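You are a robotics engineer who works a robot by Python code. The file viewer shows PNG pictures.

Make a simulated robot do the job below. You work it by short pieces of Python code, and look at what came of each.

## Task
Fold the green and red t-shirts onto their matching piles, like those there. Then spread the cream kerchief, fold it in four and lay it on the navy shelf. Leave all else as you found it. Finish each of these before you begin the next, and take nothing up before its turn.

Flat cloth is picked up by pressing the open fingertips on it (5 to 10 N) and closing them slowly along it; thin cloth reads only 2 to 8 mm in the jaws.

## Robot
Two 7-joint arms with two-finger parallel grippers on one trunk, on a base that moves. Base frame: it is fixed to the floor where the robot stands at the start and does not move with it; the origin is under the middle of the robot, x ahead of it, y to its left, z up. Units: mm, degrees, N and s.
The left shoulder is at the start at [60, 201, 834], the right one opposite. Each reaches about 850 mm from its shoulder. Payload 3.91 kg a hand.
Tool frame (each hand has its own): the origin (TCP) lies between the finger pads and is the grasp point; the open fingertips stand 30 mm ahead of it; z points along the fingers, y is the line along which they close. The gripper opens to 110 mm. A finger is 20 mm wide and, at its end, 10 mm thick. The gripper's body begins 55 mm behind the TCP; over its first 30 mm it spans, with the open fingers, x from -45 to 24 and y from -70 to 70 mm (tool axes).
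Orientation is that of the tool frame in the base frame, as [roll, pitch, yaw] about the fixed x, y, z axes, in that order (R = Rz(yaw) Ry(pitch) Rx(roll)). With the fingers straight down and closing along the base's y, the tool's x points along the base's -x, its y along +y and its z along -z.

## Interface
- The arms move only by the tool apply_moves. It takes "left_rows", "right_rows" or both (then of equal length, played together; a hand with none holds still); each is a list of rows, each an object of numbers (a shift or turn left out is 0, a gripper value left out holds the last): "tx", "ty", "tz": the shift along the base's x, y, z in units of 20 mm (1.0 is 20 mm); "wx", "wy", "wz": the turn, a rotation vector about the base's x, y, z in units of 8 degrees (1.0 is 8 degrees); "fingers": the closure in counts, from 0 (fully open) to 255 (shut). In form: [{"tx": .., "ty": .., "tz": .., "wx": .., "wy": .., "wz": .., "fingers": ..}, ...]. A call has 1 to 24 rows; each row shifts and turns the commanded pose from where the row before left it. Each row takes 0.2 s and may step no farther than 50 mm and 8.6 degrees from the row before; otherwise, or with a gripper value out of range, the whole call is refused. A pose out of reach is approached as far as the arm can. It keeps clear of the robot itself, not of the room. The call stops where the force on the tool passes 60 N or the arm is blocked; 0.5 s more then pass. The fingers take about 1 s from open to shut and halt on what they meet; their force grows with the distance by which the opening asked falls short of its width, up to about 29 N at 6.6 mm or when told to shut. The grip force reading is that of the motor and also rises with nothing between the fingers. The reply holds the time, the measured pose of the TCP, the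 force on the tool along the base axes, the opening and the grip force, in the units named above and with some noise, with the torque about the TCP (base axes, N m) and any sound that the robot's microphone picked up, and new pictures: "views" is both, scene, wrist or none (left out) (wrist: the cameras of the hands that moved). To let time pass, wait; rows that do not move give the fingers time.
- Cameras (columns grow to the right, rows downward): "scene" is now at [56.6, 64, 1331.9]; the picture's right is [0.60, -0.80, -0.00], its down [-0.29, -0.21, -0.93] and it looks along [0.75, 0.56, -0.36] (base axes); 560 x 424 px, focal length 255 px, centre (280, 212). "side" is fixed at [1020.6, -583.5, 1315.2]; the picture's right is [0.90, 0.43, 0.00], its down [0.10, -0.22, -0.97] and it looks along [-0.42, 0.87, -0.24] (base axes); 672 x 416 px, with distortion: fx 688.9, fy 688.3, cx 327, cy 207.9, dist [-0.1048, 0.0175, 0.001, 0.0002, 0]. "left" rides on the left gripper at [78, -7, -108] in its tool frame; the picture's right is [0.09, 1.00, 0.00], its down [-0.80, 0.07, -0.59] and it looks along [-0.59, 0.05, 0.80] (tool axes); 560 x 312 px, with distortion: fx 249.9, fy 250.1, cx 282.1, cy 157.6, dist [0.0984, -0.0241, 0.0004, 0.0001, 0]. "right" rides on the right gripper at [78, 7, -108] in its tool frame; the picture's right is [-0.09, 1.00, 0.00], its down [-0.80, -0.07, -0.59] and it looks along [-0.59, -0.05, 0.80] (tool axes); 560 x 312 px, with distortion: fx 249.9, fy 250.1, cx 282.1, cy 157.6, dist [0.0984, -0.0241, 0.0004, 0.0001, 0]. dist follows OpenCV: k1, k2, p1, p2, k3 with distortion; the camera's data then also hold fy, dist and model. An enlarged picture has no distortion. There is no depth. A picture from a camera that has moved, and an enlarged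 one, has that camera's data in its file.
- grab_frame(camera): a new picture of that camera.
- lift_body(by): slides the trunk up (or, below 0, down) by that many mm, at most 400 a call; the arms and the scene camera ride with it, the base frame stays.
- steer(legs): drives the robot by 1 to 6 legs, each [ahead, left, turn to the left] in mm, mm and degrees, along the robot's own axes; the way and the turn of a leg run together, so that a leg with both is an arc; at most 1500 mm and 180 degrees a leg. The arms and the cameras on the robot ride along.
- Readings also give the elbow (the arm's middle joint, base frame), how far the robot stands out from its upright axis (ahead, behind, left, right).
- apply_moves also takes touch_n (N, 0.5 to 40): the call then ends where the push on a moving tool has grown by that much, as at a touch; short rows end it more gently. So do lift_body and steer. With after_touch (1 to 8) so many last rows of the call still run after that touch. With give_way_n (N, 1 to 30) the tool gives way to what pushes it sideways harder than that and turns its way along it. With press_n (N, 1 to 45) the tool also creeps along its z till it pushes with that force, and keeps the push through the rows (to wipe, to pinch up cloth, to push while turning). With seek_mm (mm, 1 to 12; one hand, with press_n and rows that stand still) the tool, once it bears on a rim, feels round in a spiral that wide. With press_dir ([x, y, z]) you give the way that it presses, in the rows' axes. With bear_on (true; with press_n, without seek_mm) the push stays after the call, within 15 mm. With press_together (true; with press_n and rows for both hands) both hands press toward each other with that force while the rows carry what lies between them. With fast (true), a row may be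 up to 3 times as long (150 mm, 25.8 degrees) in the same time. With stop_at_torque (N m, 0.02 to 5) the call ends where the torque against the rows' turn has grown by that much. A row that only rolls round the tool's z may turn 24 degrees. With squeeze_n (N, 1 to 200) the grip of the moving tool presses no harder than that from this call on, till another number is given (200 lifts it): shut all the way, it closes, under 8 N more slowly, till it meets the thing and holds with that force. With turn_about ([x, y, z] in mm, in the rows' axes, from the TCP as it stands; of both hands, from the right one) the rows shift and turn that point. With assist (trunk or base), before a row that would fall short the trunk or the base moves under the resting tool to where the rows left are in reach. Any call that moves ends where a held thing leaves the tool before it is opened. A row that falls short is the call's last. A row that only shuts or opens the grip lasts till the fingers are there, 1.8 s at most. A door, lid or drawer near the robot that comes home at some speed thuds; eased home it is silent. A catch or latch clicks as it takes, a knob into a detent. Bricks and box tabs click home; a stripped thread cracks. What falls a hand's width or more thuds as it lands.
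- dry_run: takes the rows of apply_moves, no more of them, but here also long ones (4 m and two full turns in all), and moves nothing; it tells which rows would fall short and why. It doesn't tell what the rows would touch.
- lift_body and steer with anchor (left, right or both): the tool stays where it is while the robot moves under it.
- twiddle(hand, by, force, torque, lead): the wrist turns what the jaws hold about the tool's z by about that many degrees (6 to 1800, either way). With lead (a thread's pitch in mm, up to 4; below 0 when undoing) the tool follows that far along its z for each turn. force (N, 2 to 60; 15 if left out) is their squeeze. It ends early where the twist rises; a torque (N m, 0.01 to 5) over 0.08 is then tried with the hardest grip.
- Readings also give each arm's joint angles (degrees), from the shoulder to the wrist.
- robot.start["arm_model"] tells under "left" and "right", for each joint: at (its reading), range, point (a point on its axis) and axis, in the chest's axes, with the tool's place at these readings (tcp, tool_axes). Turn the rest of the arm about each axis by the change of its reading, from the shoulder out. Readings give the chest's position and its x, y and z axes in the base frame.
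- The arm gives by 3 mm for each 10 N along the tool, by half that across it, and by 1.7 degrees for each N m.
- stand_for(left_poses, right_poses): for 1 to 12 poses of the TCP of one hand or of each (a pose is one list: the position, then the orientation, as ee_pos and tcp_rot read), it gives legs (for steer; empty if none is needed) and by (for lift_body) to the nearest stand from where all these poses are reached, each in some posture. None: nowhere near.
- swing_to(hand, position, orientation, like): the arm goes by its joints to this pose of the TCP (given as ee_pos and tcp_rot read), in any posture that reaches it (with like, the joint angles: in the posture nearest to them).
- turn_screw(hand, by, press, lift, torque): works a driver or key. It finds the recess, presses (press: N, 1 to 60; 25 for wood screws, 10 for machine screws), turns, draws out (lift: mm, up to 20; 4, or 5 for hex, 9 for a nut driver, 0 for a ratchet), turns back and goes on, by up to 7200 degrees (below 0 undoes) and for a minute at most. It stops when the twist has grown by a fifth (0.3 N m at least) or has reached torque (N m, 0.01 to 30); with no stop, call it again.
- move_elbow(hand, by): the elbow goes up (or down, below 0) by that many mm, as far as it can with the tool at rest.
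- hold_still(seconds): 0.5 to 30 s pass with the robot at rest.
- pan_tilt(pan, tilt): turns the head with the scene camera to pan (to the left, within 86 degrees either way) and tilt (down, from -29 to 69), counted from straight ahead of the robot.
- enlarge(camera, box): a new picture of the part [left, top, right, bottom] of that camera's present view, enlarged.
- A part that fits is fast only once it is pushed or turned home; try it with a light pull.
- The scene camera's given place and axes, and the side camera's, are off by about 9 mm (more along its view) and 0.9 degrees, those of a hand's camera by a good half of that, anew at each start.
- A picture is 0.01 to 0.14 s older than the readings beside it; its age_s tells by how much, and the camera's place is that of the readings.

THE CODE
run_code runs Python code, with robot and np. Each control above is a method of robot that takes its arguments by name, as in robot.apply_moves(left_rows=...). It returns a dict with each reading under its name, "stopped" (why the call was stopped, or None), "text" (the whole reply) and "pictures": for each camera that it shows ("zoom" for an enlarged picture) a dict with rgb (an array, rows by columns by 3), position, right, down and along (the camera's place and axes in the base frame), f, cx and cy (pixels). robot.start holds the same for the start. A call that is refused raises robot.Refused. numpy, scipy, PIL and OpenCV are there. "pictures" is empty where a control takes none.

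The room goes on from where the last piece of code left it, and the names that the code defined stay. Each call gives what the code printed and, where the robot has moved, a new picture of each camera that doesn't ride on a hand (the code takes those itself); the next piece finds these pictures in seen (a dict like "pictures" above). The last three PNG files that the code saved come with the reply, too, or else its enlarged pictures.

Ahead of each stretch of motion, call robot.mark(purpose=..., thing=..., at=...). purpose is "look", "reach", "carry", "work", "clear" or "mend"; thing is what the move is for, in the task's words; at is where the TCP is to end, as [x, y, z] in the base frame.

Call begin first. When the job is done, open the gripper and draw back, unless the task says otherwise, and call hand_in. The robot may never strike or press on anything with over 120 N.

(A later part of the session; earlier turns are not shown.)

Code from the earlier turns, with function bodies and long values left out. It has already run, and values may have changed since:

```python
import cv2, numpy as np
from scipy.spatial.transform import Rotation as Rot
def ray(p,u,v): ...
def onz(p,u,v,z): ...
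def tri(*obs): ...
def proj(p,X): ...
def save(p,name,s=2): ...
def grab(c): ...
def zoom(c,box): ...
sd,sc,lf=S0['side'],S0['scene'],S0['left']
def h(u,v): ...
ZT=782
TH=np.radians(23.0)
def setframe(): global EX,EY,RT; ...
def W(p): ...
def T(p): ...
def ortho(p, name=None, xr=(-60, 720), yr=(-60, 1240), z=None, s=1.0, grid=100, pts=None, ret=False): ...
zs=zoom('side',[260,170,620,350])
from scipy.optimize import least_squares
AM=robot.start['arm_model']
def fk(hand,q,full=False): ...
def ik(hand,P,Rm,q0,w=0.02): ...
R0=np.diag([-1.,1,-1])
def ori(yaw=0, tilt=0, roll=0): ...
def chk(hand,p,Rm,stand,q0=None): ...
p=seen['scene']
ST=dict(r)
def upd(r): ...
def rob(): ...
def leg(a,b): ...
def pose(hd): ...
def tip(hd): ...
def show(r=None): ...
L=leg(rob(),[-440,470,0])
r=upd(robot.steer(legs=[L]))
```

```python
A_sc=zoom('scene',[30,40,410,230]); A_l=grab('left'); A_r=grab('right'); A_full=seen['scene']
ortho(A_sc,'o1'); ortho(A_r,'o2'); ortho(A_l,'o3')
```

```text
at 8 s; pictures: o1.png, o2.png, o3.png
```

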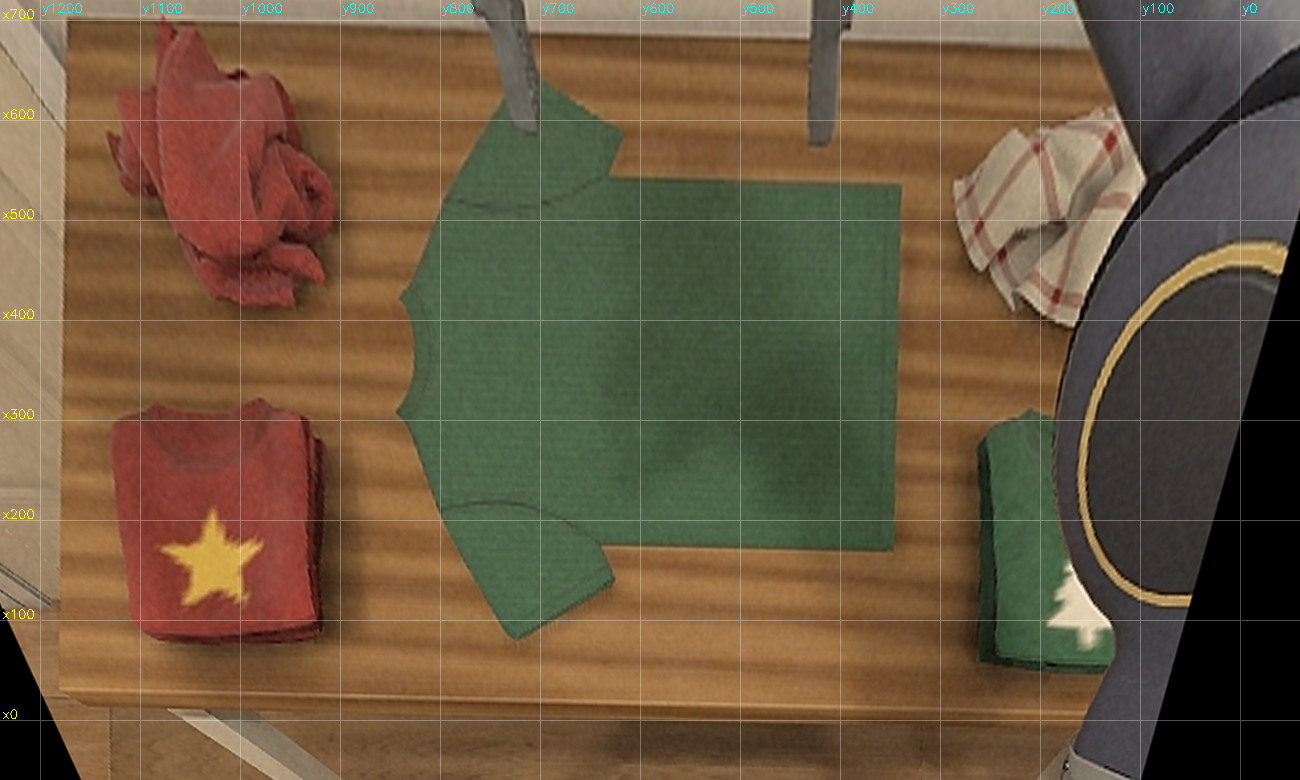

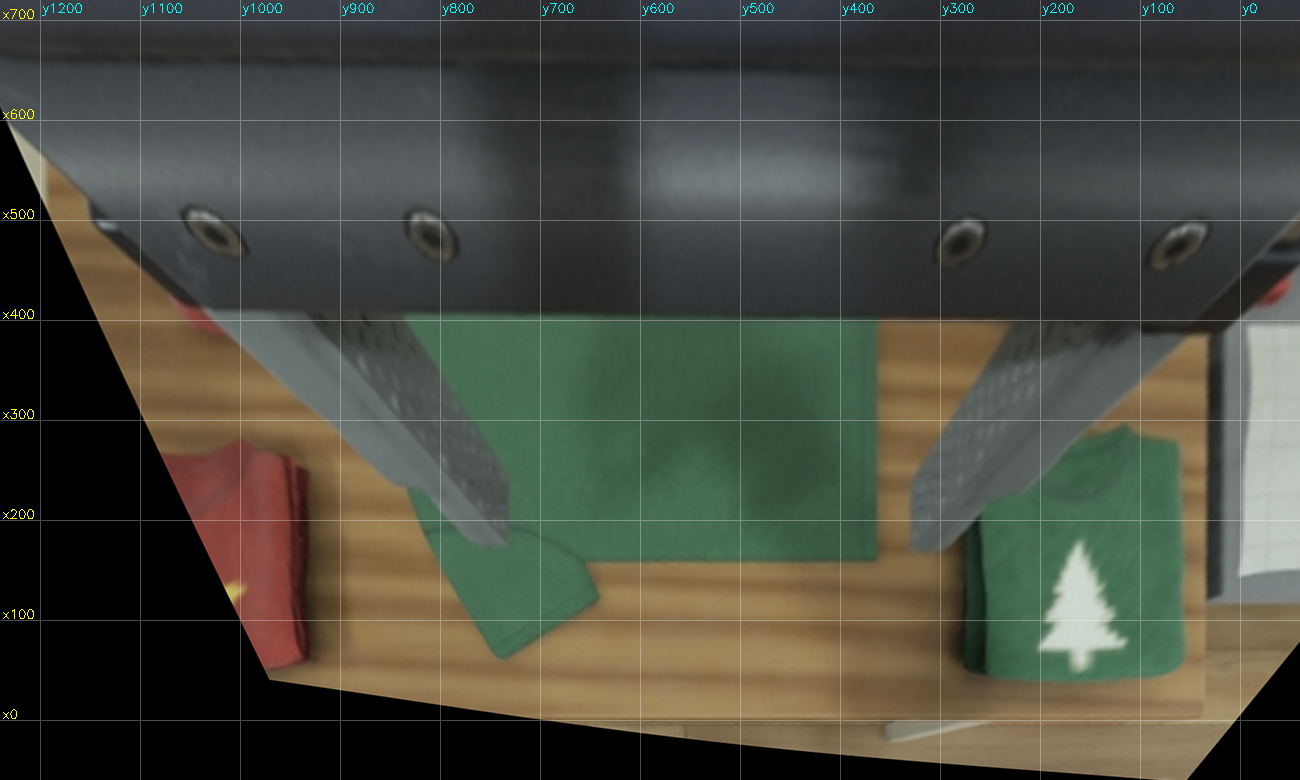

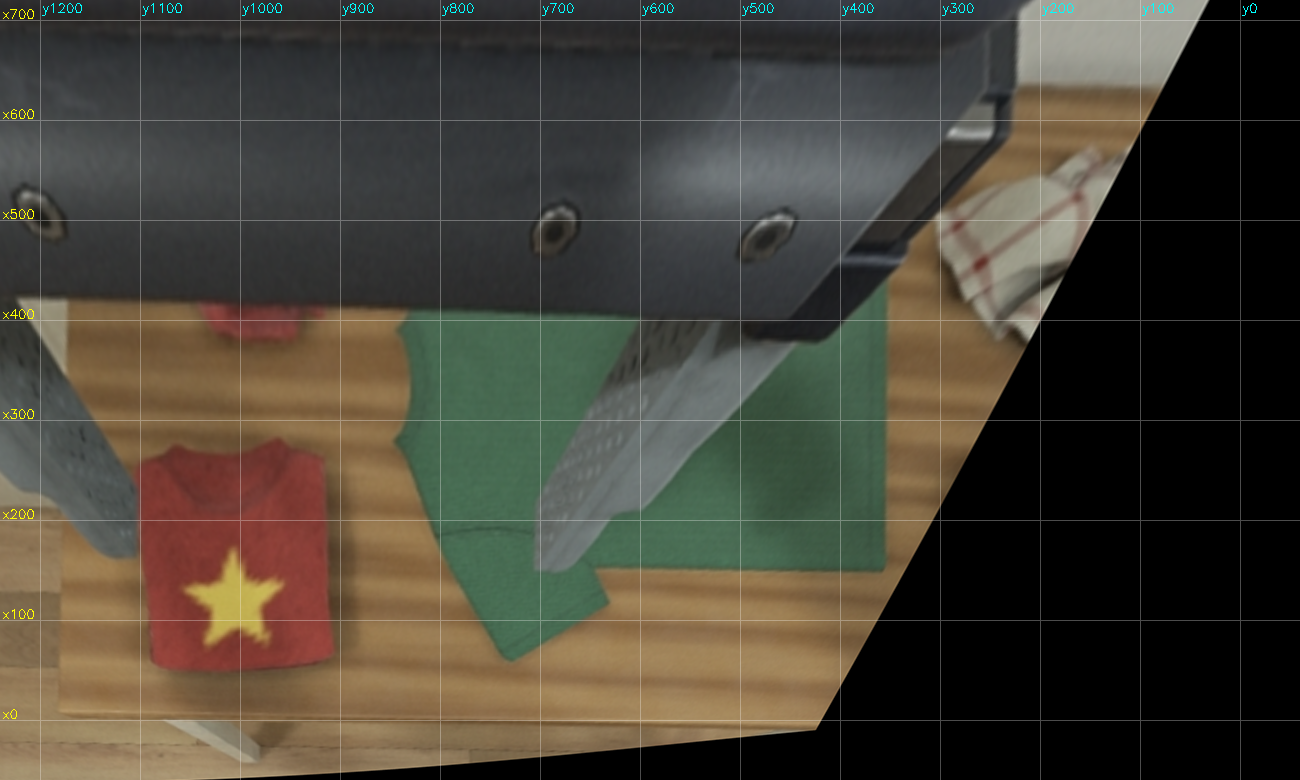

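```python
def px_from_ortho(p,c,r,xr=(-60,720),yr=(-60,1240),z=782,s=1.0):
    return proj(p,W([xr[1]-r/s,yr[1]-c/s,z]))[0]
OBS=[]  # cam, pic, name, uv, sigma(px)
def addo(cam,p,d,sig):
    for n,(c,r) in d.items(): OBS.append((cam,p,n,px_from_ortho(p,c,r),sig))
addo('side',zs,dict(nst=(520,659),nsl=(622,600),nap=(610,564),cn=(399,433),cf=(399,323),fst=(511,98),fsl=(612,158),fap=(608,199),tFL=(78,55),tNL=(88,714),tNR=(1240,719),tFR=(1237,57),starT=(1240-1127,720-152),treeT=(992,561),treeL=(936,670),treeR=(1034,665)),1.5)
addo('scene',A_sc,dict(hn=(892,550),hf=(901,185),nst=(514,640),nsl=(614,580),nap=(602,544),cn=(397,411),cf=(400,297),fsl=(622,132),fap=(609,177),tFL=(68,20),tNL=(59,688),starT=(213,507),starL=(161,548),starR=(264,540)),1.0)
addo('right',A_r,dict(hn=(877,561),nst=(502,659),nsl=(599,598),nap=(585,561),treeT=(1080,539),treeL=(1037,649),treeR=(1127,643),tNR=(1204,717)),0.8)
addo('left',A_l,dict(hn=(885,571),nst=(510,661),nsl=(609,602),cn=(394,440),cf=(396,329),starT=(233,547),starL=(183,584),starR=(285,582),tNL=(58,712)),0.8)
for cam,p,d in [('left',lf,dict(tNR=(592,73),treeT=(849,248),hf=(1014,461),treeL=(939,83),treeR=(781,139))),('scene',sc,dict(tNR=(485,668),tFR=(584,461),treeT=(432,555),nst=(116,553)))]:
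    for n,uv in d.items(): OBS.append((cam,p,n,np.array(h(*uv)),1.0))
KN={}
for hd in ('left','right'):
    p,R=pose(hd)
    for sgn,nm in ((1,'p'),(-1,'m')): KN[hd+nm]=W(p+R@np.array([10,60*sgn,30]))
addo('scene',A_sc,dict(rightp=(527,133),rightm=(820,145)),1.5)
addo('right',A_r,dict(rightp=(490,545),rightm=(925,552)),2.5)
addo('left',A_l,dict(leftp=(115,558),leftm=(553,570)),2.5)
def corr(p,e):
    q=dict(p); B=np.stack([p['right'],p['down'],p['along']],1); U,_,Vt=np.linalg.svd(B); B=U@Vt
    B2=B@Rot.from_rotvec(np.radians(e[3:])).as_matrix()
    q['position']=np.array(p['position'])+B@e[:3]; q['right'],q['down'],q['along']=B2.T
    return q
CAMS=['scene','side','left','right']
def bundle(zt_known=None):
    names=sorted({o[2] for o in OBS if o[2] not in KN})
    X0=[]
    for n in names:
        o=[o for o in OBS if o[2]==n][0]; X0.append(onz(o[1],*o[3],830 if n[:4] in('star','tree') else 782))
    def f(v):
        E=v[:24].reshape(4,6); zt=v[24]; X=dict(zip(names,v[25:].reshape(-1,3))); X.update(KN); res=[]
        for cam,p,n,uv,sg in OBS: res+=list((proj(corr(p,E[CAMS.index(cam)]),X[n])[0]-uv)/sg)
        for i in range(4):
            k=1 if i<2 else .55
            res+=list(E[i,:3]/(np.array([5,5,8])*k))+list(E[i,3:]/(0.55*k))
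        for n in names:
            if n in('tFL','tNL','tNR','tFR'): res.append((X[n][2]-zt)/1)
            elif n[:4] not in('star','tree'): res.append((X[n][2]-zt-3)/1)
        if zt_known: res.append((zt-zt_known)/0.7)
        return np.array(res)
    s=least_squares(f,np.r_[np.zeros(24),782,np.ravel(X0)],loss='soft_l1',f_scale=1.5)
    v=s.x; rr=f(v)[:2*len(OBS)].reshape(-1,2)
    print('zt',v[24],'rms',np.sqrt((rr**2).mean()),[(o[0],o[2],q.round(1).tolist()) for o,q in zip(OBS,rr) if np.abs(q).max()>2])
    return dict(zip(CAMS,v[:24].reshape(4,6))),v[24],dict(zip(names,v[25:].reshape(-1,3)))
CE,zt,PT=bundle()
for k,v in CE.items(): print(k,np.round(v,2).tolist())
for k,v in PT.items(): print(k,T(v))
```

```text
zt 775.8290912175203 rms 0.40964534558884547 []
scene [-2.02, 3.88, -10.05, -0.57, 0.03, -0.71]
side [0.1, 0.49, -0.48, 0.03, 0.18, 0.32]
left [0.3, 0.5, -1.88, -0.49, 0.22, -0.31]
right [-8.84, 4.32, -0.65, 0.16, -0.43, 0.38]
cf [404.  846.8 778.8]
cn [291.8 848.6 778.7]
fap [527.7 638.5 778.6]
fsl [568.1 626.5 779.2]
fst [629.  731.3 778.8]
hf [523.3 347.  778.9]
hn [160.1 349.8 778.9]
nap [162.4 643.5 778.8]
nsl [125.8 630.1 779. ]
nst [ 65.5 729.7 779. ]
starL [ 124.5 1050.4  813.8]
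starR [128.5 952.9 815. ]
starT [ 161.7 1003.   812.2]
tFL [ 676.3 1179.5  775.7]
tFR [669.5   9.7 775.7]
tNL [  11.7 1188.2  775.8]
tNR [ -0.4  16.3 775.7]
treeL [ 61.  210.7 816. ]
treeR [ 65.8 124.1 813.7]
treeT [164.3 167.3 812.6]
at 8 s; pictures: none, as the robot has not moved
```

```python
O=np.r_[PT['tNR'][:2],0]; TH=np.radians(22.45); setframe(); ZT=776
for k,v in PT.items(): print(k,T(v))
def C(cam,p): return corr(p,CE[cam])
def grab(c): return C(c,robot.grab_frame(camera=c)['pictures'][c])
def zoom(c,box): return C(c,robot.enlarge(camera=c,box=box)['pictures']['zoom'])
ortho(C('right',A_r),'o1',xr=(0,330),yr=(0,330),z=814,s=2.5,grid=50)
ortho(C('left',A_l),'o2',xr=(0,330),yr=(830,1160),z=814,s=2.5,grid=50)
zz=zoom('side',[20,180,320,416]); save(zz,'z',1.5)
print(rob())
```

```text
cf [396.4 834.4 778.8]
cn [284.1 835.1 778.7]
fap [522.1 627.3 778.6]
fsl [562.6 615.7 779.2]
fst [622.5 721.  778.8]
hf [520.4 335.7 778.9]
hn [157.3 335.1 778.9]
nap [156.8 628.8 778.8]
nsl [120.2 615.1 779. ]
nst [ 59. 714. 779.]
starL [ 114.9 1035.3  813.8]
starR [119.8 937.8 815. ]
starT [152.5 988.2 812.2]
tFL [ 665.5 1169.7  775.7]
tFR [669.9  -0.1 775.7]
tNL [   0.8 1172.   775.8]
tNR [  0.    0.  775.7]
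treeL [ 59.5 195.1 816. ]
treeR [ 65.1 108.5 813.7]
treeT [163.2 152.7 812.6]
[-434.8  454.5   -0.9]
at 8 s; pictures: o1.png, o2.png, z.png
```

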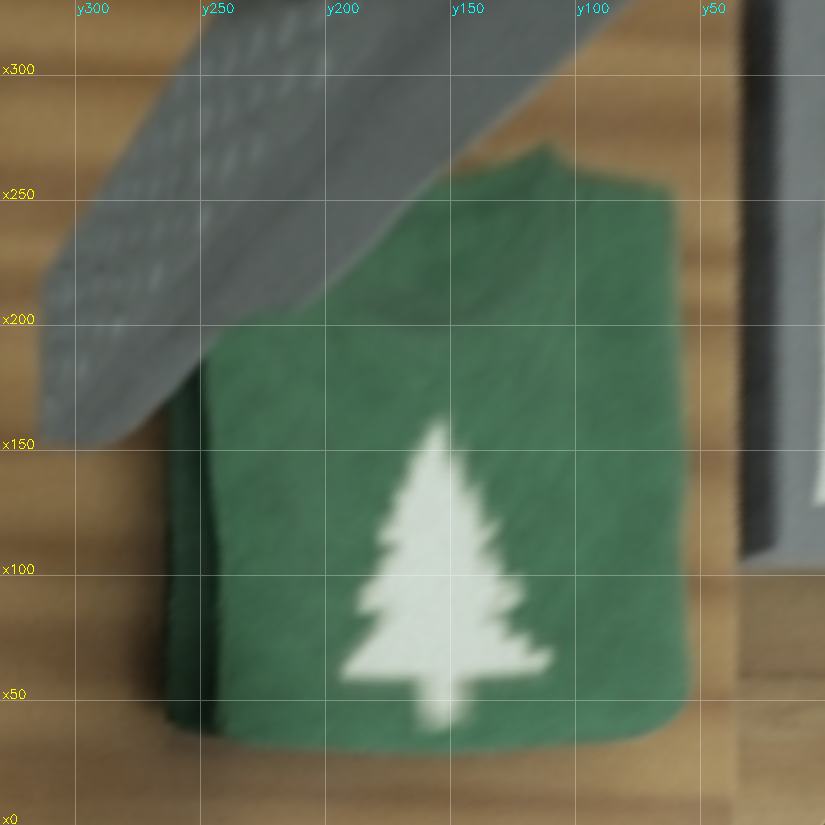

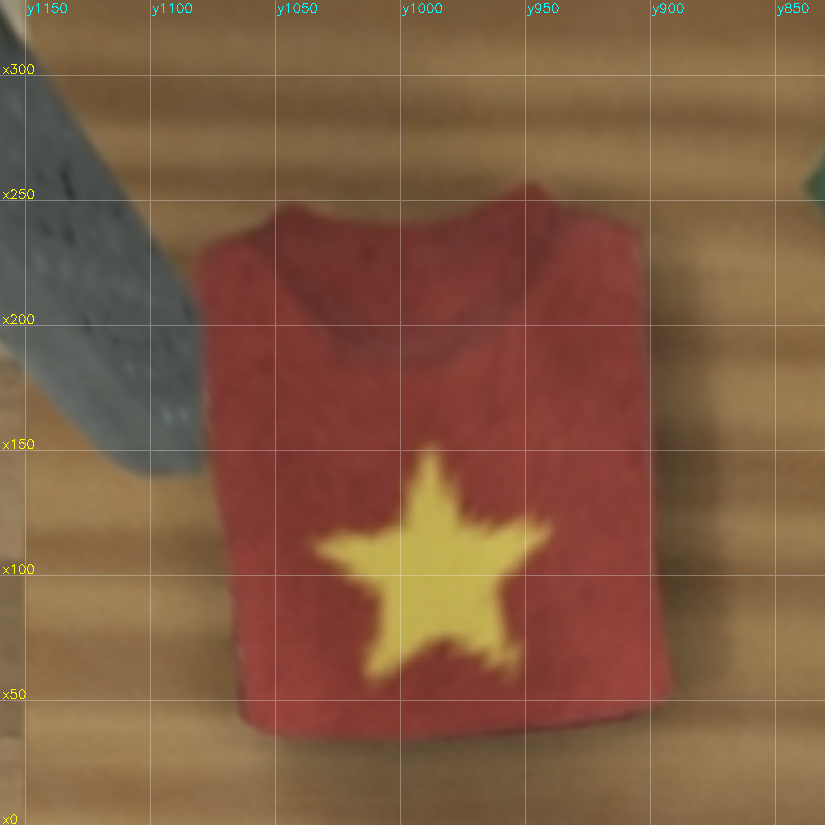

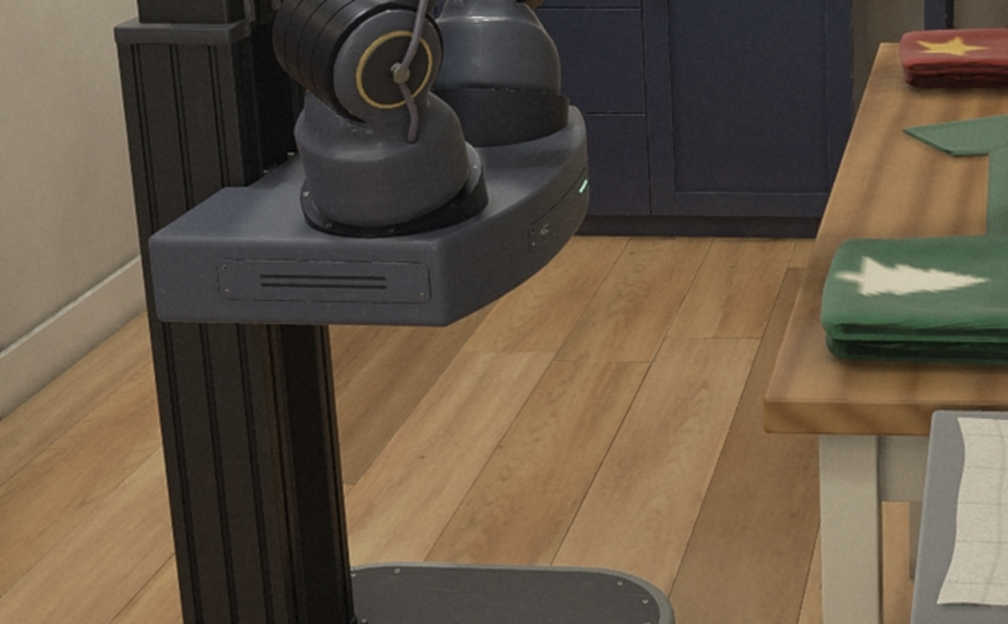

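```python
from scipy.spatial.transform import Slerp
from scipy.interpolate import PchipInterpolator
def cnt(w): return float(np.clip(255*(1-w/110),0,255))
def low(Rm):  # offset from TCP to the middle of the lowest fingertip edge
    s=-np.clip(Rm[2,0]/0.15,-1,1)
    return 30*Rm[:,2]+s*9*Rm[:,0]
def tcp_for(c,Rm): return np.array(c,float)-low(Rm)
def contact(hd):
    p,R=pose(hd); return p+low(R)
def mkrows(hd,seq):
    # seq: list of (tcp pos, R, width or None) in the table frame
    p,R=pose(hd); rows=[]
    for P,Rm,w in seq:
        d=RT@(np.array(P)-p)/20; rv=RT@np.degrees(Rot.from_matrix(Rm@R.T).as_rotvec())/8
        row=dict(tx=float(d[0]),ty=float(d[1]),tz=float(d[2]),wx=float(rv[0]),wy=float(rv[1]),wz=float(rv[2]))
        if w is not None: row['fingers']=cnt(w)
        rows.append(row); p,R=np.array(P),Rm
    return rows
def path(hd,wps,n,ease=True,ts=None):
    # wps: list of (contact point, R, width); smooth path from the present pose through them in n rows
    p,R=pose(hd); Ps=[p]+[tcp_for(c,Rm) for c,Rm,w in wps]; Rs=[R]+[Rm for c,Rm,w in wps]
    if ts is None:
        d=[max(np.linalg.norm(Ps[i+1]-Ps[i]),5.8*np.degrees(Rot.from_matrix(Rs[i+1]@Rs[i].T).magnitude()),1e-3) for i in range(len(wps))]
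        ts=np.r_[0,np.cumsum(d)]/sum(d)
    else: ts=np.r_[0,ts]
    u=np.arange(1,n+1)/n
    if ease: u=0.55*u+0.45*(0.5-0.5*np.cos(np.pi*u))
    u=np.clip(u,0,1); ts[-1]=1
    PP=PchipInterpolator(ts,np.array(Ps))(u); RR=Slerp(ts,Rot.from_matrix(Rs))(u).as_matrix()
    seq=[]
    for k in range(n):
        i=min(np.searchsorted(ts,u[k]-1e-9)-1,len(wps)-1); seq.append((PP[k],RR[k],wps[max(i,0)][2]))
    return seq
def steps(rows): return max(20*np.linalg.norm([r.get(k,0) for k in('tx','ty','tz')]) for r in rows), max(8*np.linalg.norm([r.get(k,0) for k in('wx','wy','wz')]) for r in rows)
def play(L=None,Rr=None,dry=False,quiet=False,**kw):
    a={}
    if L is not None: a['left_rows']=mkrows('left',L)
    if Rr is not None: a['right_rows']=mkrows('right',Rr)
    if dry:
        print({k:np.round(steps(v),1).tolist() for k,v in a.items()}); t=robot.dry_run(**a)['text']; print(t); return t
    r=upd(robot.apply_moves(**a,**kw))
    if not quiet or r['stopped']: show(r)
    return r
def go(L=None,Rr=None,v=42,nmin=3,n=None,tsL=None,tsR=None,**kw):
    if n is None:
        for n in range(nmin,25):
            ok=True
            for hd,w,ts in(('left',L,tsL),('right',Rr,tsR)):
                if w is not None:
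                    s=steps(mkrows(hd,path(hd,w,n,ts=ts))); ok&=s[0]<=v and s[1]<=8.4
            if ok: break
    return play(path('left',L,n,ts=tsL) if L is not None else None, path('right',Rr,n,ts=tsR) if Rr is not None else None,**kw)
for st in [(-222,540,150),(-222,560,150)]:
  for yaw,tl in ((-30,35),(-30,40),(-15,35),(0,35)):
    Rm=ori(yaw,tl); print(st,yaw,tl,chk('left',tcp_for([588,694,ZT+3],Rm),Rm,st))
  for tl in (15,25):
    Rm=ori(0,tl); print('  R',tl,chk('right',tcp_for([505,372,ZT+3],Rm),Rm,st))
  for nm,hd,c,Rm in [('end sleeve','left',[286,694,ZT+15],ori(30,42)),('end hem','right',[369,372,ZT+15],ori(0,42)),('near sleeve','left',[92,690,ZT+3],ori(30,10)),('near hem','right',[172,372,ZT+3],ori(0,20)),('near end','left',[395,690,ZT+20],ori(-30,-15)),('near hem end','right',[310,372,ZT+20],ori(0,-20))]:
    print('  ',nm,chk(hd,tcp_for(c,Rm),Rm,st))
```

```text
(-222, 540, 150) -30 35 (array([  3.2,  81.4,   9.5,  18.7, -10.2,  50.5, -35.1]), np.float64(0.0), array([ 170.1,  775.4, 1026.4]))
(-222, 540, 150) -30 40 (array([  6.2,  76.8,  13.3,  30.3, -10.7,  39.9, -37. ]), np.float64(0.0), array([ 163.7,  800.1, 1045.4]))
(-222, 540, 150) -15 35 (array([ -0.3,  77. ,   2.4,  29.6, -16.2,  40.5, -11.6]), np.float64(0.0), array([ 165.8,  764.9, 1057. ]))
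(-222, 540, 150) 0 35 (array([ -5.6,  77.3,  -7.2,  31.4, -20.8,  38.8,  12.3]), np.float64(0.0), array([ 164.6,  735.8, 1066. ]))
  R 15 (array([ -6.8,  72. , -10.5,  36.3, -12.6,  58.8,   7.4]), np.float64(0.0), array([ 155.5,  337.6, 1096.1]))
  R 25 (array([ -8.3,  64.6, -10.9,  54.3, -17.4,  38.7,  12.7]), np.float64(0.0), array([ 138.4,  329.3, 1136. ]))
   end sleeve (array([   4.8,   49.1,   29.2,  116.7, -109. ,   66.6,  129.5]), np.float64(0.0), array([  90.7,  836.1, 1185.8]))
   end hem (array([-32.8,  50.2, -38.1, 107.8, -13.5, -11. ,  22.8]), np.float64(0.0), array([  54.4,  395.1, 1236.1]))
   near sleeve (array([-60.2,  37.6, -49.7, 137.1,   5.4,  15.3,  40.6]), np.float64(0.0), array([ -61.2,  663.7, 1297.4]))
   near hem (array([-42.2,  34.6, -39.6, 131.8, -22. ,   3.5,  29.3]), np.float64(0.0), array([ -21.8,  362.8, 1290. ]))
   near end (array([ -8.4,  69.5,  -1.1,  40.6, -23.5,  88.3, -15.2]), np.float64(0.0), array([ 149.5,  737.3, 1112.2]))
   near hem end (array([-10.7,  57.2, -11.7,  65.3,  -8.3,  80. ,   9. ]), np.float64(0.0), array([ 115.4,  324. , 1174.7]))
(-222, 560, 150) -30 35 (array([  1.5,  81.8,   9. ,  19. , -10.8,  49.7, -33. ]), np.float64(0.0), array([ 171. ,  784.9, 1027.3]))
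(-222, 560, 150) -30 40 (array([  4.3,  77.3,  12.7,  30.7, -11.4,  39. , -34.6]), np.float64(0.0), array([ 165.2,  809.3, 1046.6]))
(-222, 560, 150) -15 35 (array([ -2.2,  77.9,   1.6,  29.1, -16.8,  40.5,  -9.4]), np.float64(0.0), array([ 166.7,  772.9, 1056.1]))
(-222, 560, 150) 0 35 (array([ -7.4,  78.5,  -7.7,  30.2, -21.4,  39.6,  14.4]), np.float64(0.0), array([ 164.9,  743.7, 1063.1]))
  R 15 (array([ -5.1,  71.1, -10.2,  36.7, -12.4,  58.5,   5.5]), np.float64(0.0), array([ 154.9,  346.5, 1097.2]))
  R 25 (array([ -6.2,  63.7, -10.3,  54.7, -17.1,  38.5,  10.4]), np.float64(0.0), array([ 137.6,  337. , 1136.5]))
   end sleeve (array([   0.1,   50.1,   27.2,  115.1, -106.6,   66.7,  130.7]), np.float64(0.0), array([  95.7,  835.1, 1188.4]))
   end hem (array([-28.8,  48.2, -36.5, 108.1, -15.5, -11.5,  21.1]), np.float64(0.0), array([  57. ,  394.4, 1237.7]))
   near sleeve (array([-62.8,  39.4, -48. , 135.9,   6.4,  16.6,  44.2]), np.float64(0.0), array([ -66. ,  670.5, 1295.5]))
   near hem (array([-37.9,  32.5, -39.3, 132.2, -24. ,   3.1,  26.8]), np.float64(0.0), array([ -20.8,  364.3, 1290.5]))
   near end (array([-10.1,  70.8,  -1.1,  39.1, -23.1,  89.1, -13.7]), np.float64(0.0), array([ 150.7,  745.6, 1108.5]))
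   near hem end (array([ -8.9,  56.3, -12.1,  65.6,  -8.8,  79.9,   7.1]), np.float64(0.0), array([ 114.2,  334.3, 1175.5]))
at 8 s; pictures: none, as the robot has not moved
```

```python
robot.mark(purpose='reach', thing='green t-shirt', at=W([570,700,810]).tolist())
L=leg(rob(),[-224,545,0]); print(L)
r=upd(robot.steer(legs=[L])); show(r)
RL=ori(-28,35); RR=ori(0,22)
gl=np.array([587,692,ZT]); gr=np.array([505,372,ZT])
WL=[(gl+[-60,25,110],RL,50),(gl+[0,0,30],RL,50)]; WR=[(gr+[-40,10,110],RR,50),(gr+[0,0,30],RR,50)]
go(WL,WR,dry=True)
```

```text
[210.1, 92.3, 0.95]
stopped: None
t 9.9 rob [-222.3  544.9    0.6] chest z 984.1
  left tip [ 179.1  977.  1159.8] zaxis [-0.0, -0.0, -1.0] yaxis [-0.01, 1.0, -0.0] w 110.0 gf 0.0 F [ 0.1 -0.1  0. ] q [8, 12, -5, 53, -20, 110, -21] elb [ -98.  869. 1292.]
  right tip [ 219.9  601.7 1158. ] zaxis [-0.0, -0.0, -1.0] yaxis [-0.01, 1.0, -0.0] w 110.0 gf 0.0 F [ 0.5 -0.1 -0.1] q [-48, 43, -10, 38, -9, 112, 38] elb [  -9.  422. 1276.]
{'left_rows': [40.0, 3.6], 'right_rows': [33.9, 1.8]}
every row is in reach
at 10 s; pictures: scene, side
```

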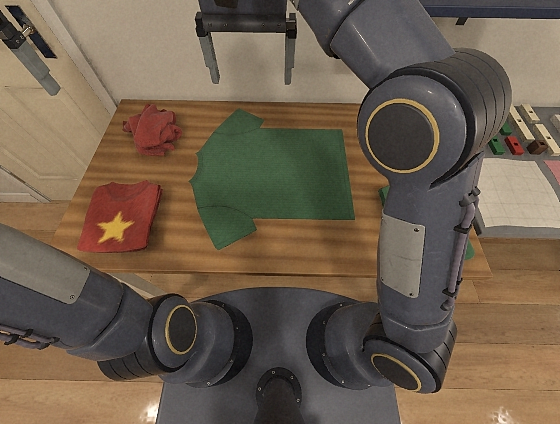

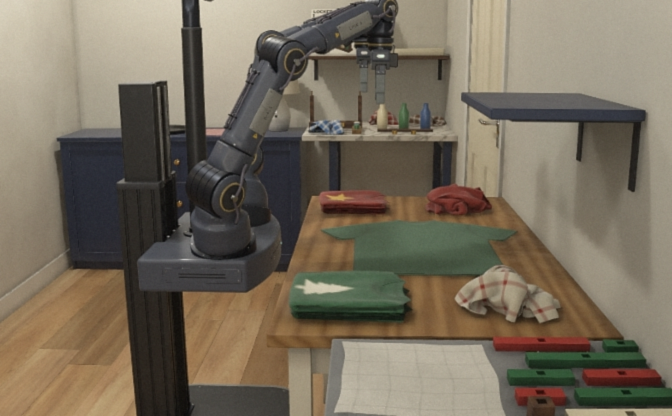

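```python
for a,b in [((923,186),(366,296)),((982,220),(556,307)),((1291,222),(586,289))]:
    X,e=tri((C('side',sd),*h(*a)),(C('scene',sc),*h(*b))); print(T(X),e)
SH=np.array([[388,-5,1178],[675,368,1202]],float)
def shelf_gap(seq):
    m=1e9
    for P,Rm,w in seq:
        for loc,rad in (([0,0,-205],65),([0,0,-140],55),([0,55,-70],35),([0,-55,-70],35),([78,0,-108],30),([0,0,20],25)):
            c=P+Rm@np.array(loc); m=min(m,np.linalg.norm(c-np.clip(c,SH[0],SH[1]))-rad)
    return round(m)
print(shelf_gap(path('right',WR,16)))
WR=[([340,470,930],ori(0,18),50),(gr+[-35,10,70],RR,50),(gr+[0,0,25],RR,50)]
WL=[(gl+[-70,35,110],RL,50),(gl+[0,0,25],RL,50)]
print(shelf_gap(path('right',WR,16)))
B_sc=zoom('scene',[60,80,380,280]); ortho(B_sc,'o1',z=779)
```

```text
[ 399.6  383.1 1196.8] [0.6, 0.6]
[ 398.6    6.8 1195.5] [0.4, 0.4]
[ 668.4    9.  1196.4] [0.7, 0.7]
-23
29
at 10 s; pictures: o1.png
```

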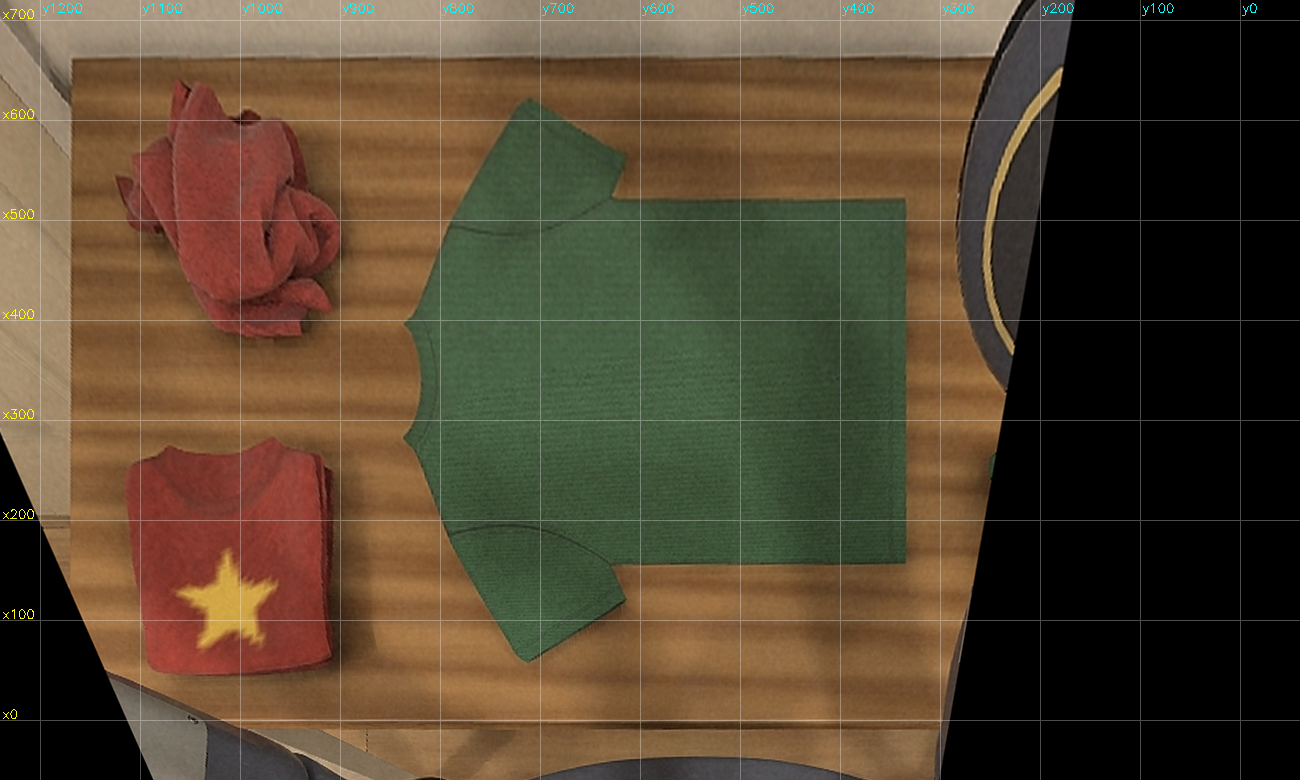

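```python
SH=np.array([[396,4,1174],[675,386,1198]],float)
WR=[([290,500,950],ori(0,15),50),(gr+[-60,15,70],RR,50),(gr+[0,0,18],RR,50)]
WL=[(gl+[-70,35,100],RL,50),(gl+[0,0,18],RL,50)]
print(shelf_gap(path('right',WR,20)))
robot.mark(purpose='reach', thing='green t-shirt, far sleeve and hem corner', at=W(tcp_for(gl,RL)).tolist())
r=go(WL,WR,views='wrist')
print(contact('left'),contact('right'))
save(np.vstack([r['pictures']['left']['rgb'],r['pictures']['right']['rgb']]),'w',1.5)
```

```text
38
stopped: None
   left joints allow a turn about the tool's z of: [150.0, -210.0] | right joints allow a turn about the tool's z of: [190.0, -200.0]
t 14.9 rob [-222.4  544.8    0.6] chest z 984.2
  left tip [592.1 687.1 800.6] zaxis [0.51, -0.27, -0.82] yaxis [0.47, 0.88, -0.0] w 50.2 gf 0.1 F [ 0.4  0.5 -0.1] q [2, 77, 9, 25, -13, 48, -30] elb [ 165.  782. 1052.]
  right tip [512.  370.2 798.5] zaxis [0.37, -0.0, -0.93] yaxis [-0.0, 1.0, -0.0] w 50.4 gf 0.0 F [-0.6 -0.1 -1.8] q [-8, 63, -11, 52, -15, 45, 10] elb [ 136.  331. 1142.]
[585.5 690.5 795.5] [503.7 370.2 795.1]
at 15 s; pictures: scene, side, w.png
```

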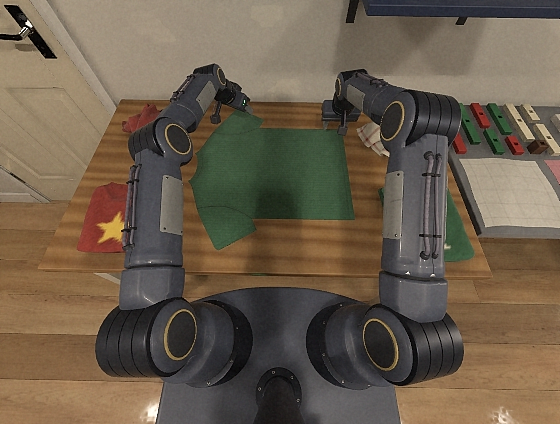

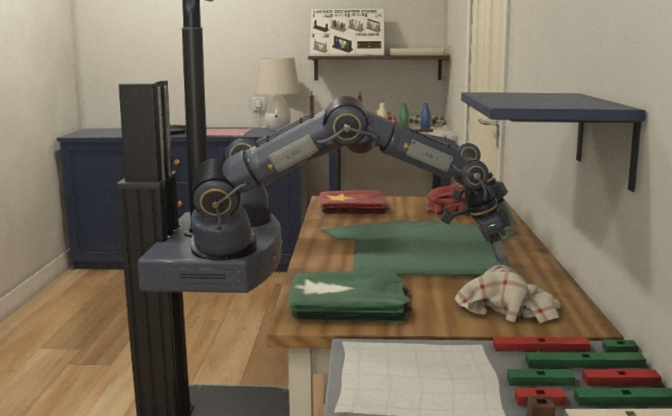

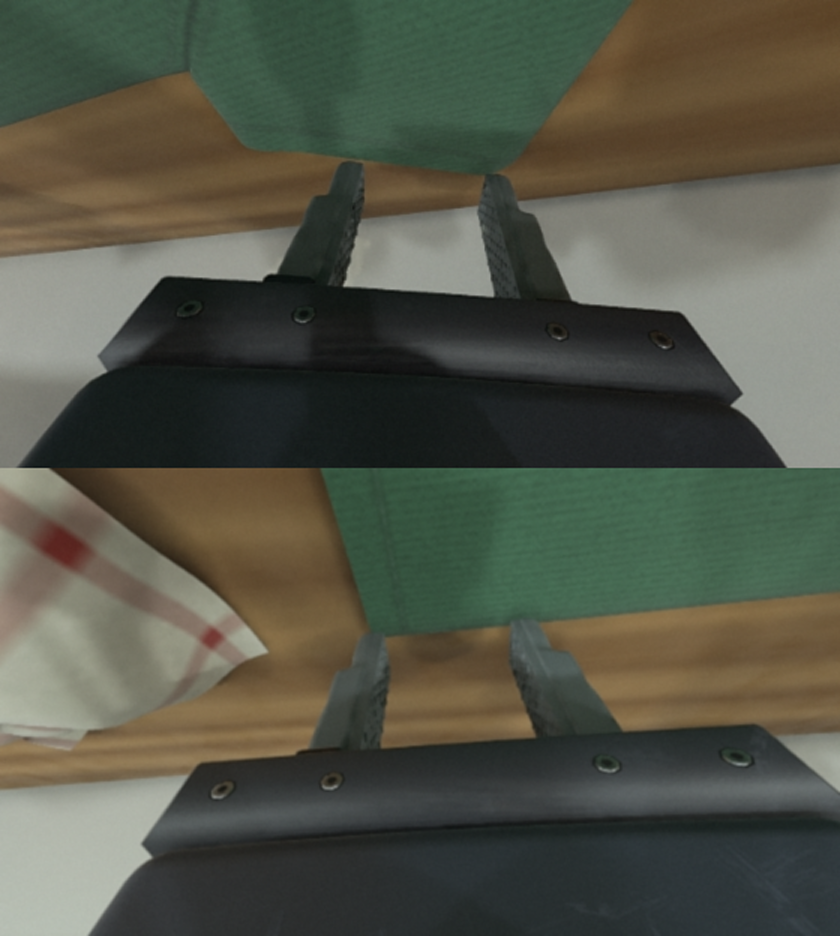

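```python
def pinch(hands,w0=50,N=7,dz={},nclose=10,pre=3,shift={},**kw):
    a={}
    for hd in hands:
        d=RT@np.r_[shift.get(hd,(0,0)),-dz.get(hd,0)]/20/pre
        rows=[dict(tx=float(d[0]),ty=float(d[1]),tz=float(d[2]),fingers=cnt(w0)) for i in range(pre)]+[dict(fingers=cnt(w0))]*2
        rows+=[dict(fingers=cnt(w0*(1-(i+1)/nclose))) for i in range(nclose)]+[dict(fingers=255)]
        a[hd+'_rows']=rows
    r=upd(robot.apply_moves(**a,press_n=N,press_dir=[0,0,-1],views='wrist',**kw)); show(r)
    for hd in hands: print(hd,'contact',contact(hd))
    return r
def wsave(r,name='w',s=1.5):
    save(np.vstack([r['pictures'][k]['rgb'][::-1,::-1] for k in('left','right') if k in r['pictures']]),name,s)
r=pinch(['left','right'],dz=dict(left=12,right=12),shift=dict(left=(1,0),right=(1,5)))
wsave(r)
```

```text
stopped: None
   left joints allow a turn about the tool's z of: [150.0, -210.0] | right joints allow a turn about the tool's z of: [190.0, -200.0]
t 23.5 rob [-222.4  544.8    0.6] chest z 984.2
  left tip [593.6 687.1 787.7] zaxis [0.51, -0.28, -0.81] yaxis [0.47, 0.88, -0.0] w 4.7 gf 5.1 F [-0.9 -0.4  8. ] q [2, 79, 10, 24, -12, 47, -31] elb [ 167.  783. 1040.]
  right tip [513.5 376.2 785.6] zaxis [0.38, -0.0, -0.92] yaxis [0.0, 1.0, -0.0] w 5.2 gf 4.0 F [-0.5  0.   6.7] q [-8, 65, -11, 52, -16, 43, 11] elb [ 141.  337. 1134.]
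left contact [587.1 690.6 782.5]
right contact [505.2 376.1 782.1]
at 24 s; pictures: scene, side, w.png
```

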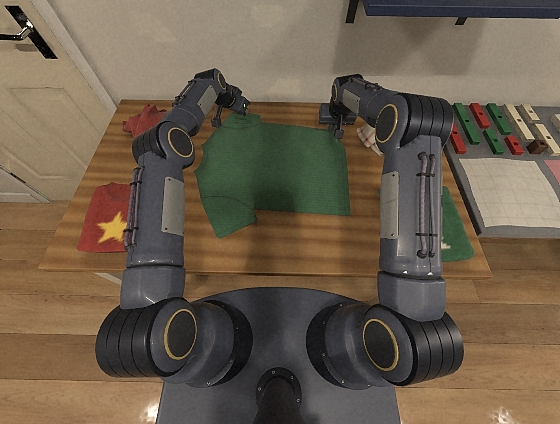

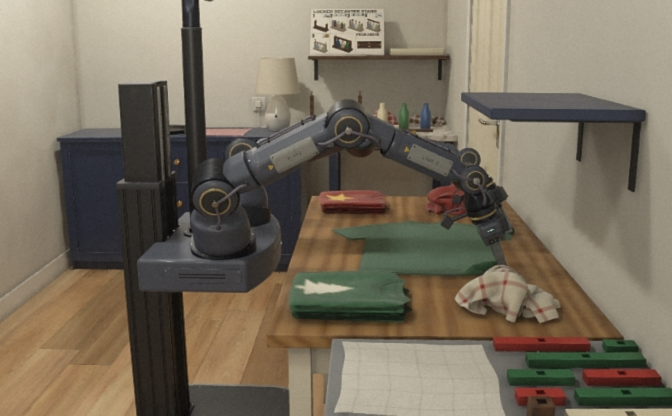

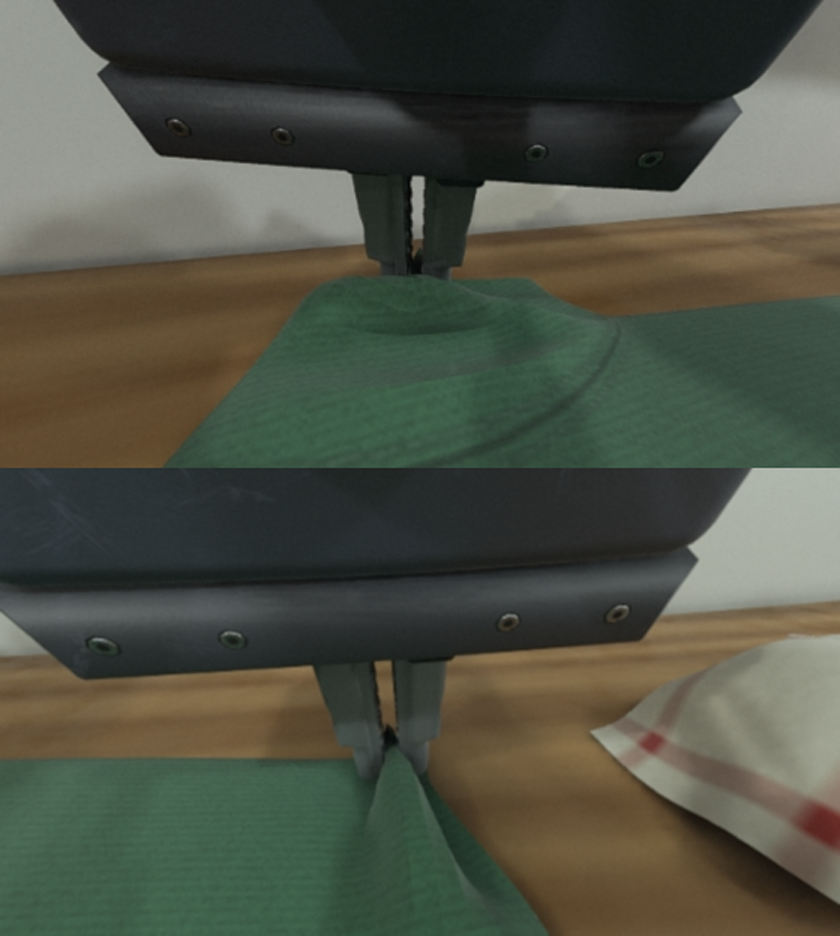

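```python
def top(name='o1',xr=(-60,720),yr=(200,1000),z=None,s=1.3,grid=50,pts=None):
    p=C('scene',robot.grab_frame(camera='scene')['pictures']['scene'])
    z=ZT+4 if z is None else z
    cs=proj(p,W([[x,y,z] for x in xr for y in yr])); lo=np.maximum(cs.min(0),0); hi=np.minimum(cs.max(0),[559,423])
    q=zoom('scene',[int(lo[0]),int(lo[1]),int(hi[0]),int(hi[1])]); ortho(q,name,xr,yr,z,s,grid,pts); return q
q=top()
r=robot.grab_frame(camera='left'); print({k:v for k,v in r.items() if 'grip' in k or 'width' in k})
save(zoom('side',[300,190,560,300]),'z',1.5)
```

```text
{}
at 24 s; pictures: o1.png, z.png
```

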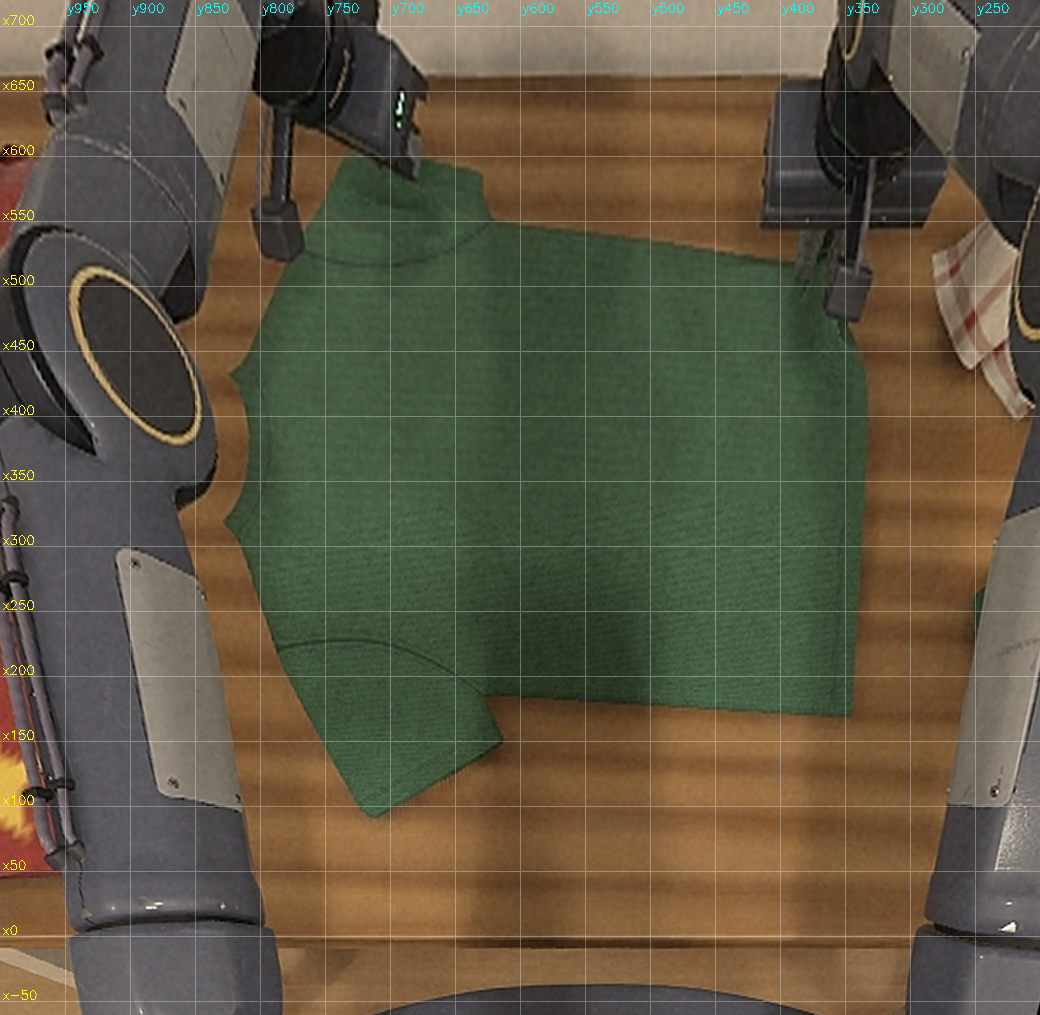

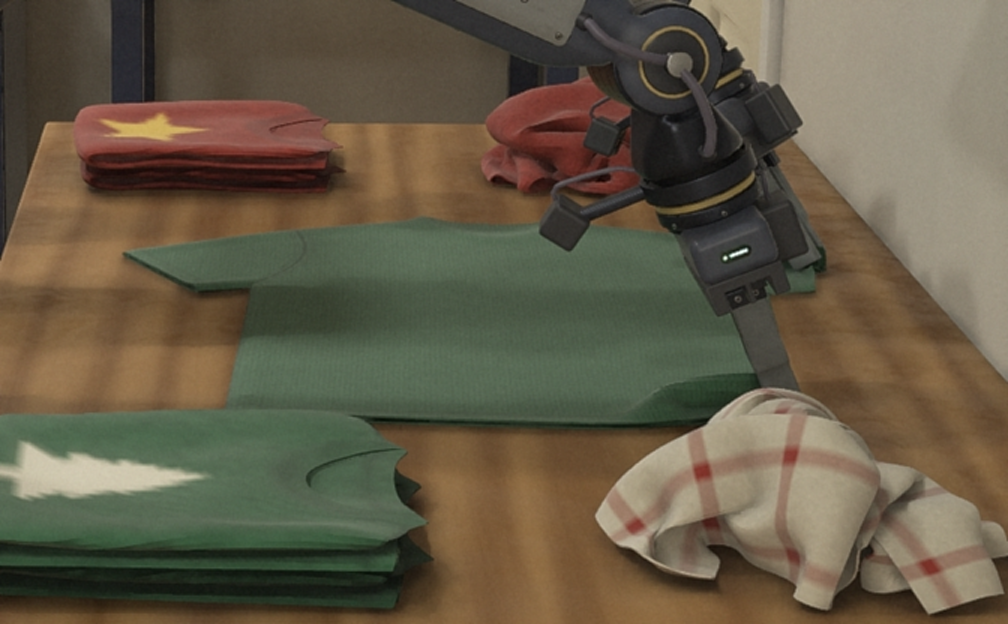

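```python
def arc(hd,end,hgt,Rend,n,w=None,zend=None,skew=0.0,Rmid=None):
    c0=contact(hd); p,R=pose(hd); end=np.array(end,float)
    u=np.arange(1,n+1)/n; u=0.6*u+0.4*(0.5-0.5*np.cos(np.pi*u)); ph=np.pi*u
    s=0.75*(0.5-0.5*np.cos(ph))+0.25*u
    RR=Slerp([0,1],Rot.from_matrix([R,Rend]))(np.clip(u,0,1)).as_matrix(); seq=[]
    for k in range(n):
        c=c0+(end-c0)*s[k]; c[2]+=hgt*np.sin(np.pi*u[k]**(1+skew))
        seq.append((tcp_for(c,RR[k]),RR[k],w))
    return seq
EL=[322,678,ZT+22]; ER=[383,386,ZT+18]
sl=arc('left',EL,110,ori(8,25),16); sr=arc('right',ER,48,ori(0,24),16)
print(shelf_gap(sr)); t=play(sl,sr,dry=True)
if 'every row' in t:
    robot.mark(purpose='work', thing='green t-shirt, fold far side in', at=W(sl[-1][0]).tolist())
    r=play(sl,sr,views='wrist'); wsave(r); q=top(); save(zoom('side',[300,170,560,300]),'z',1.5)
```

```text
58
{'left_rows': [28.9, 2.9], 'right_rows': [13.6, 0.1]}
every row is in reach
stopped: None
   left joints allow a turn about the tool's z of: [250.0, -210.0] | right joints allow a turn about the tool's z of: [210.0, -220.0]
t 27.7 rob [-222.4  544.8    0.6] chest z 984.2
  left tip [329.4 678.8 797.1] zaxis [0.41, 0.06, -0.91] yaxis [-0.14, 0.99, 0.01] w 4.4 gf 4.2 F [0.4 0.5 0.6] q [-35, 46, -30, 103, -23, 18, 41] elb [  34.  697. 1253.]
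  right tip [390.6 385.5 793.1] zaxis [0.4, -0.0, -0.92] yaxis [0.0, 1.0, -0.0] w 4.9 gf 3.4 F [-0.3  0.2 -0.7] q [-18, 47, -19, 90, -20, 23, 21] elb [  74.  341. 1226.]
at 28 s; pictures: scene, side, w.png, o1.png, z.png
```

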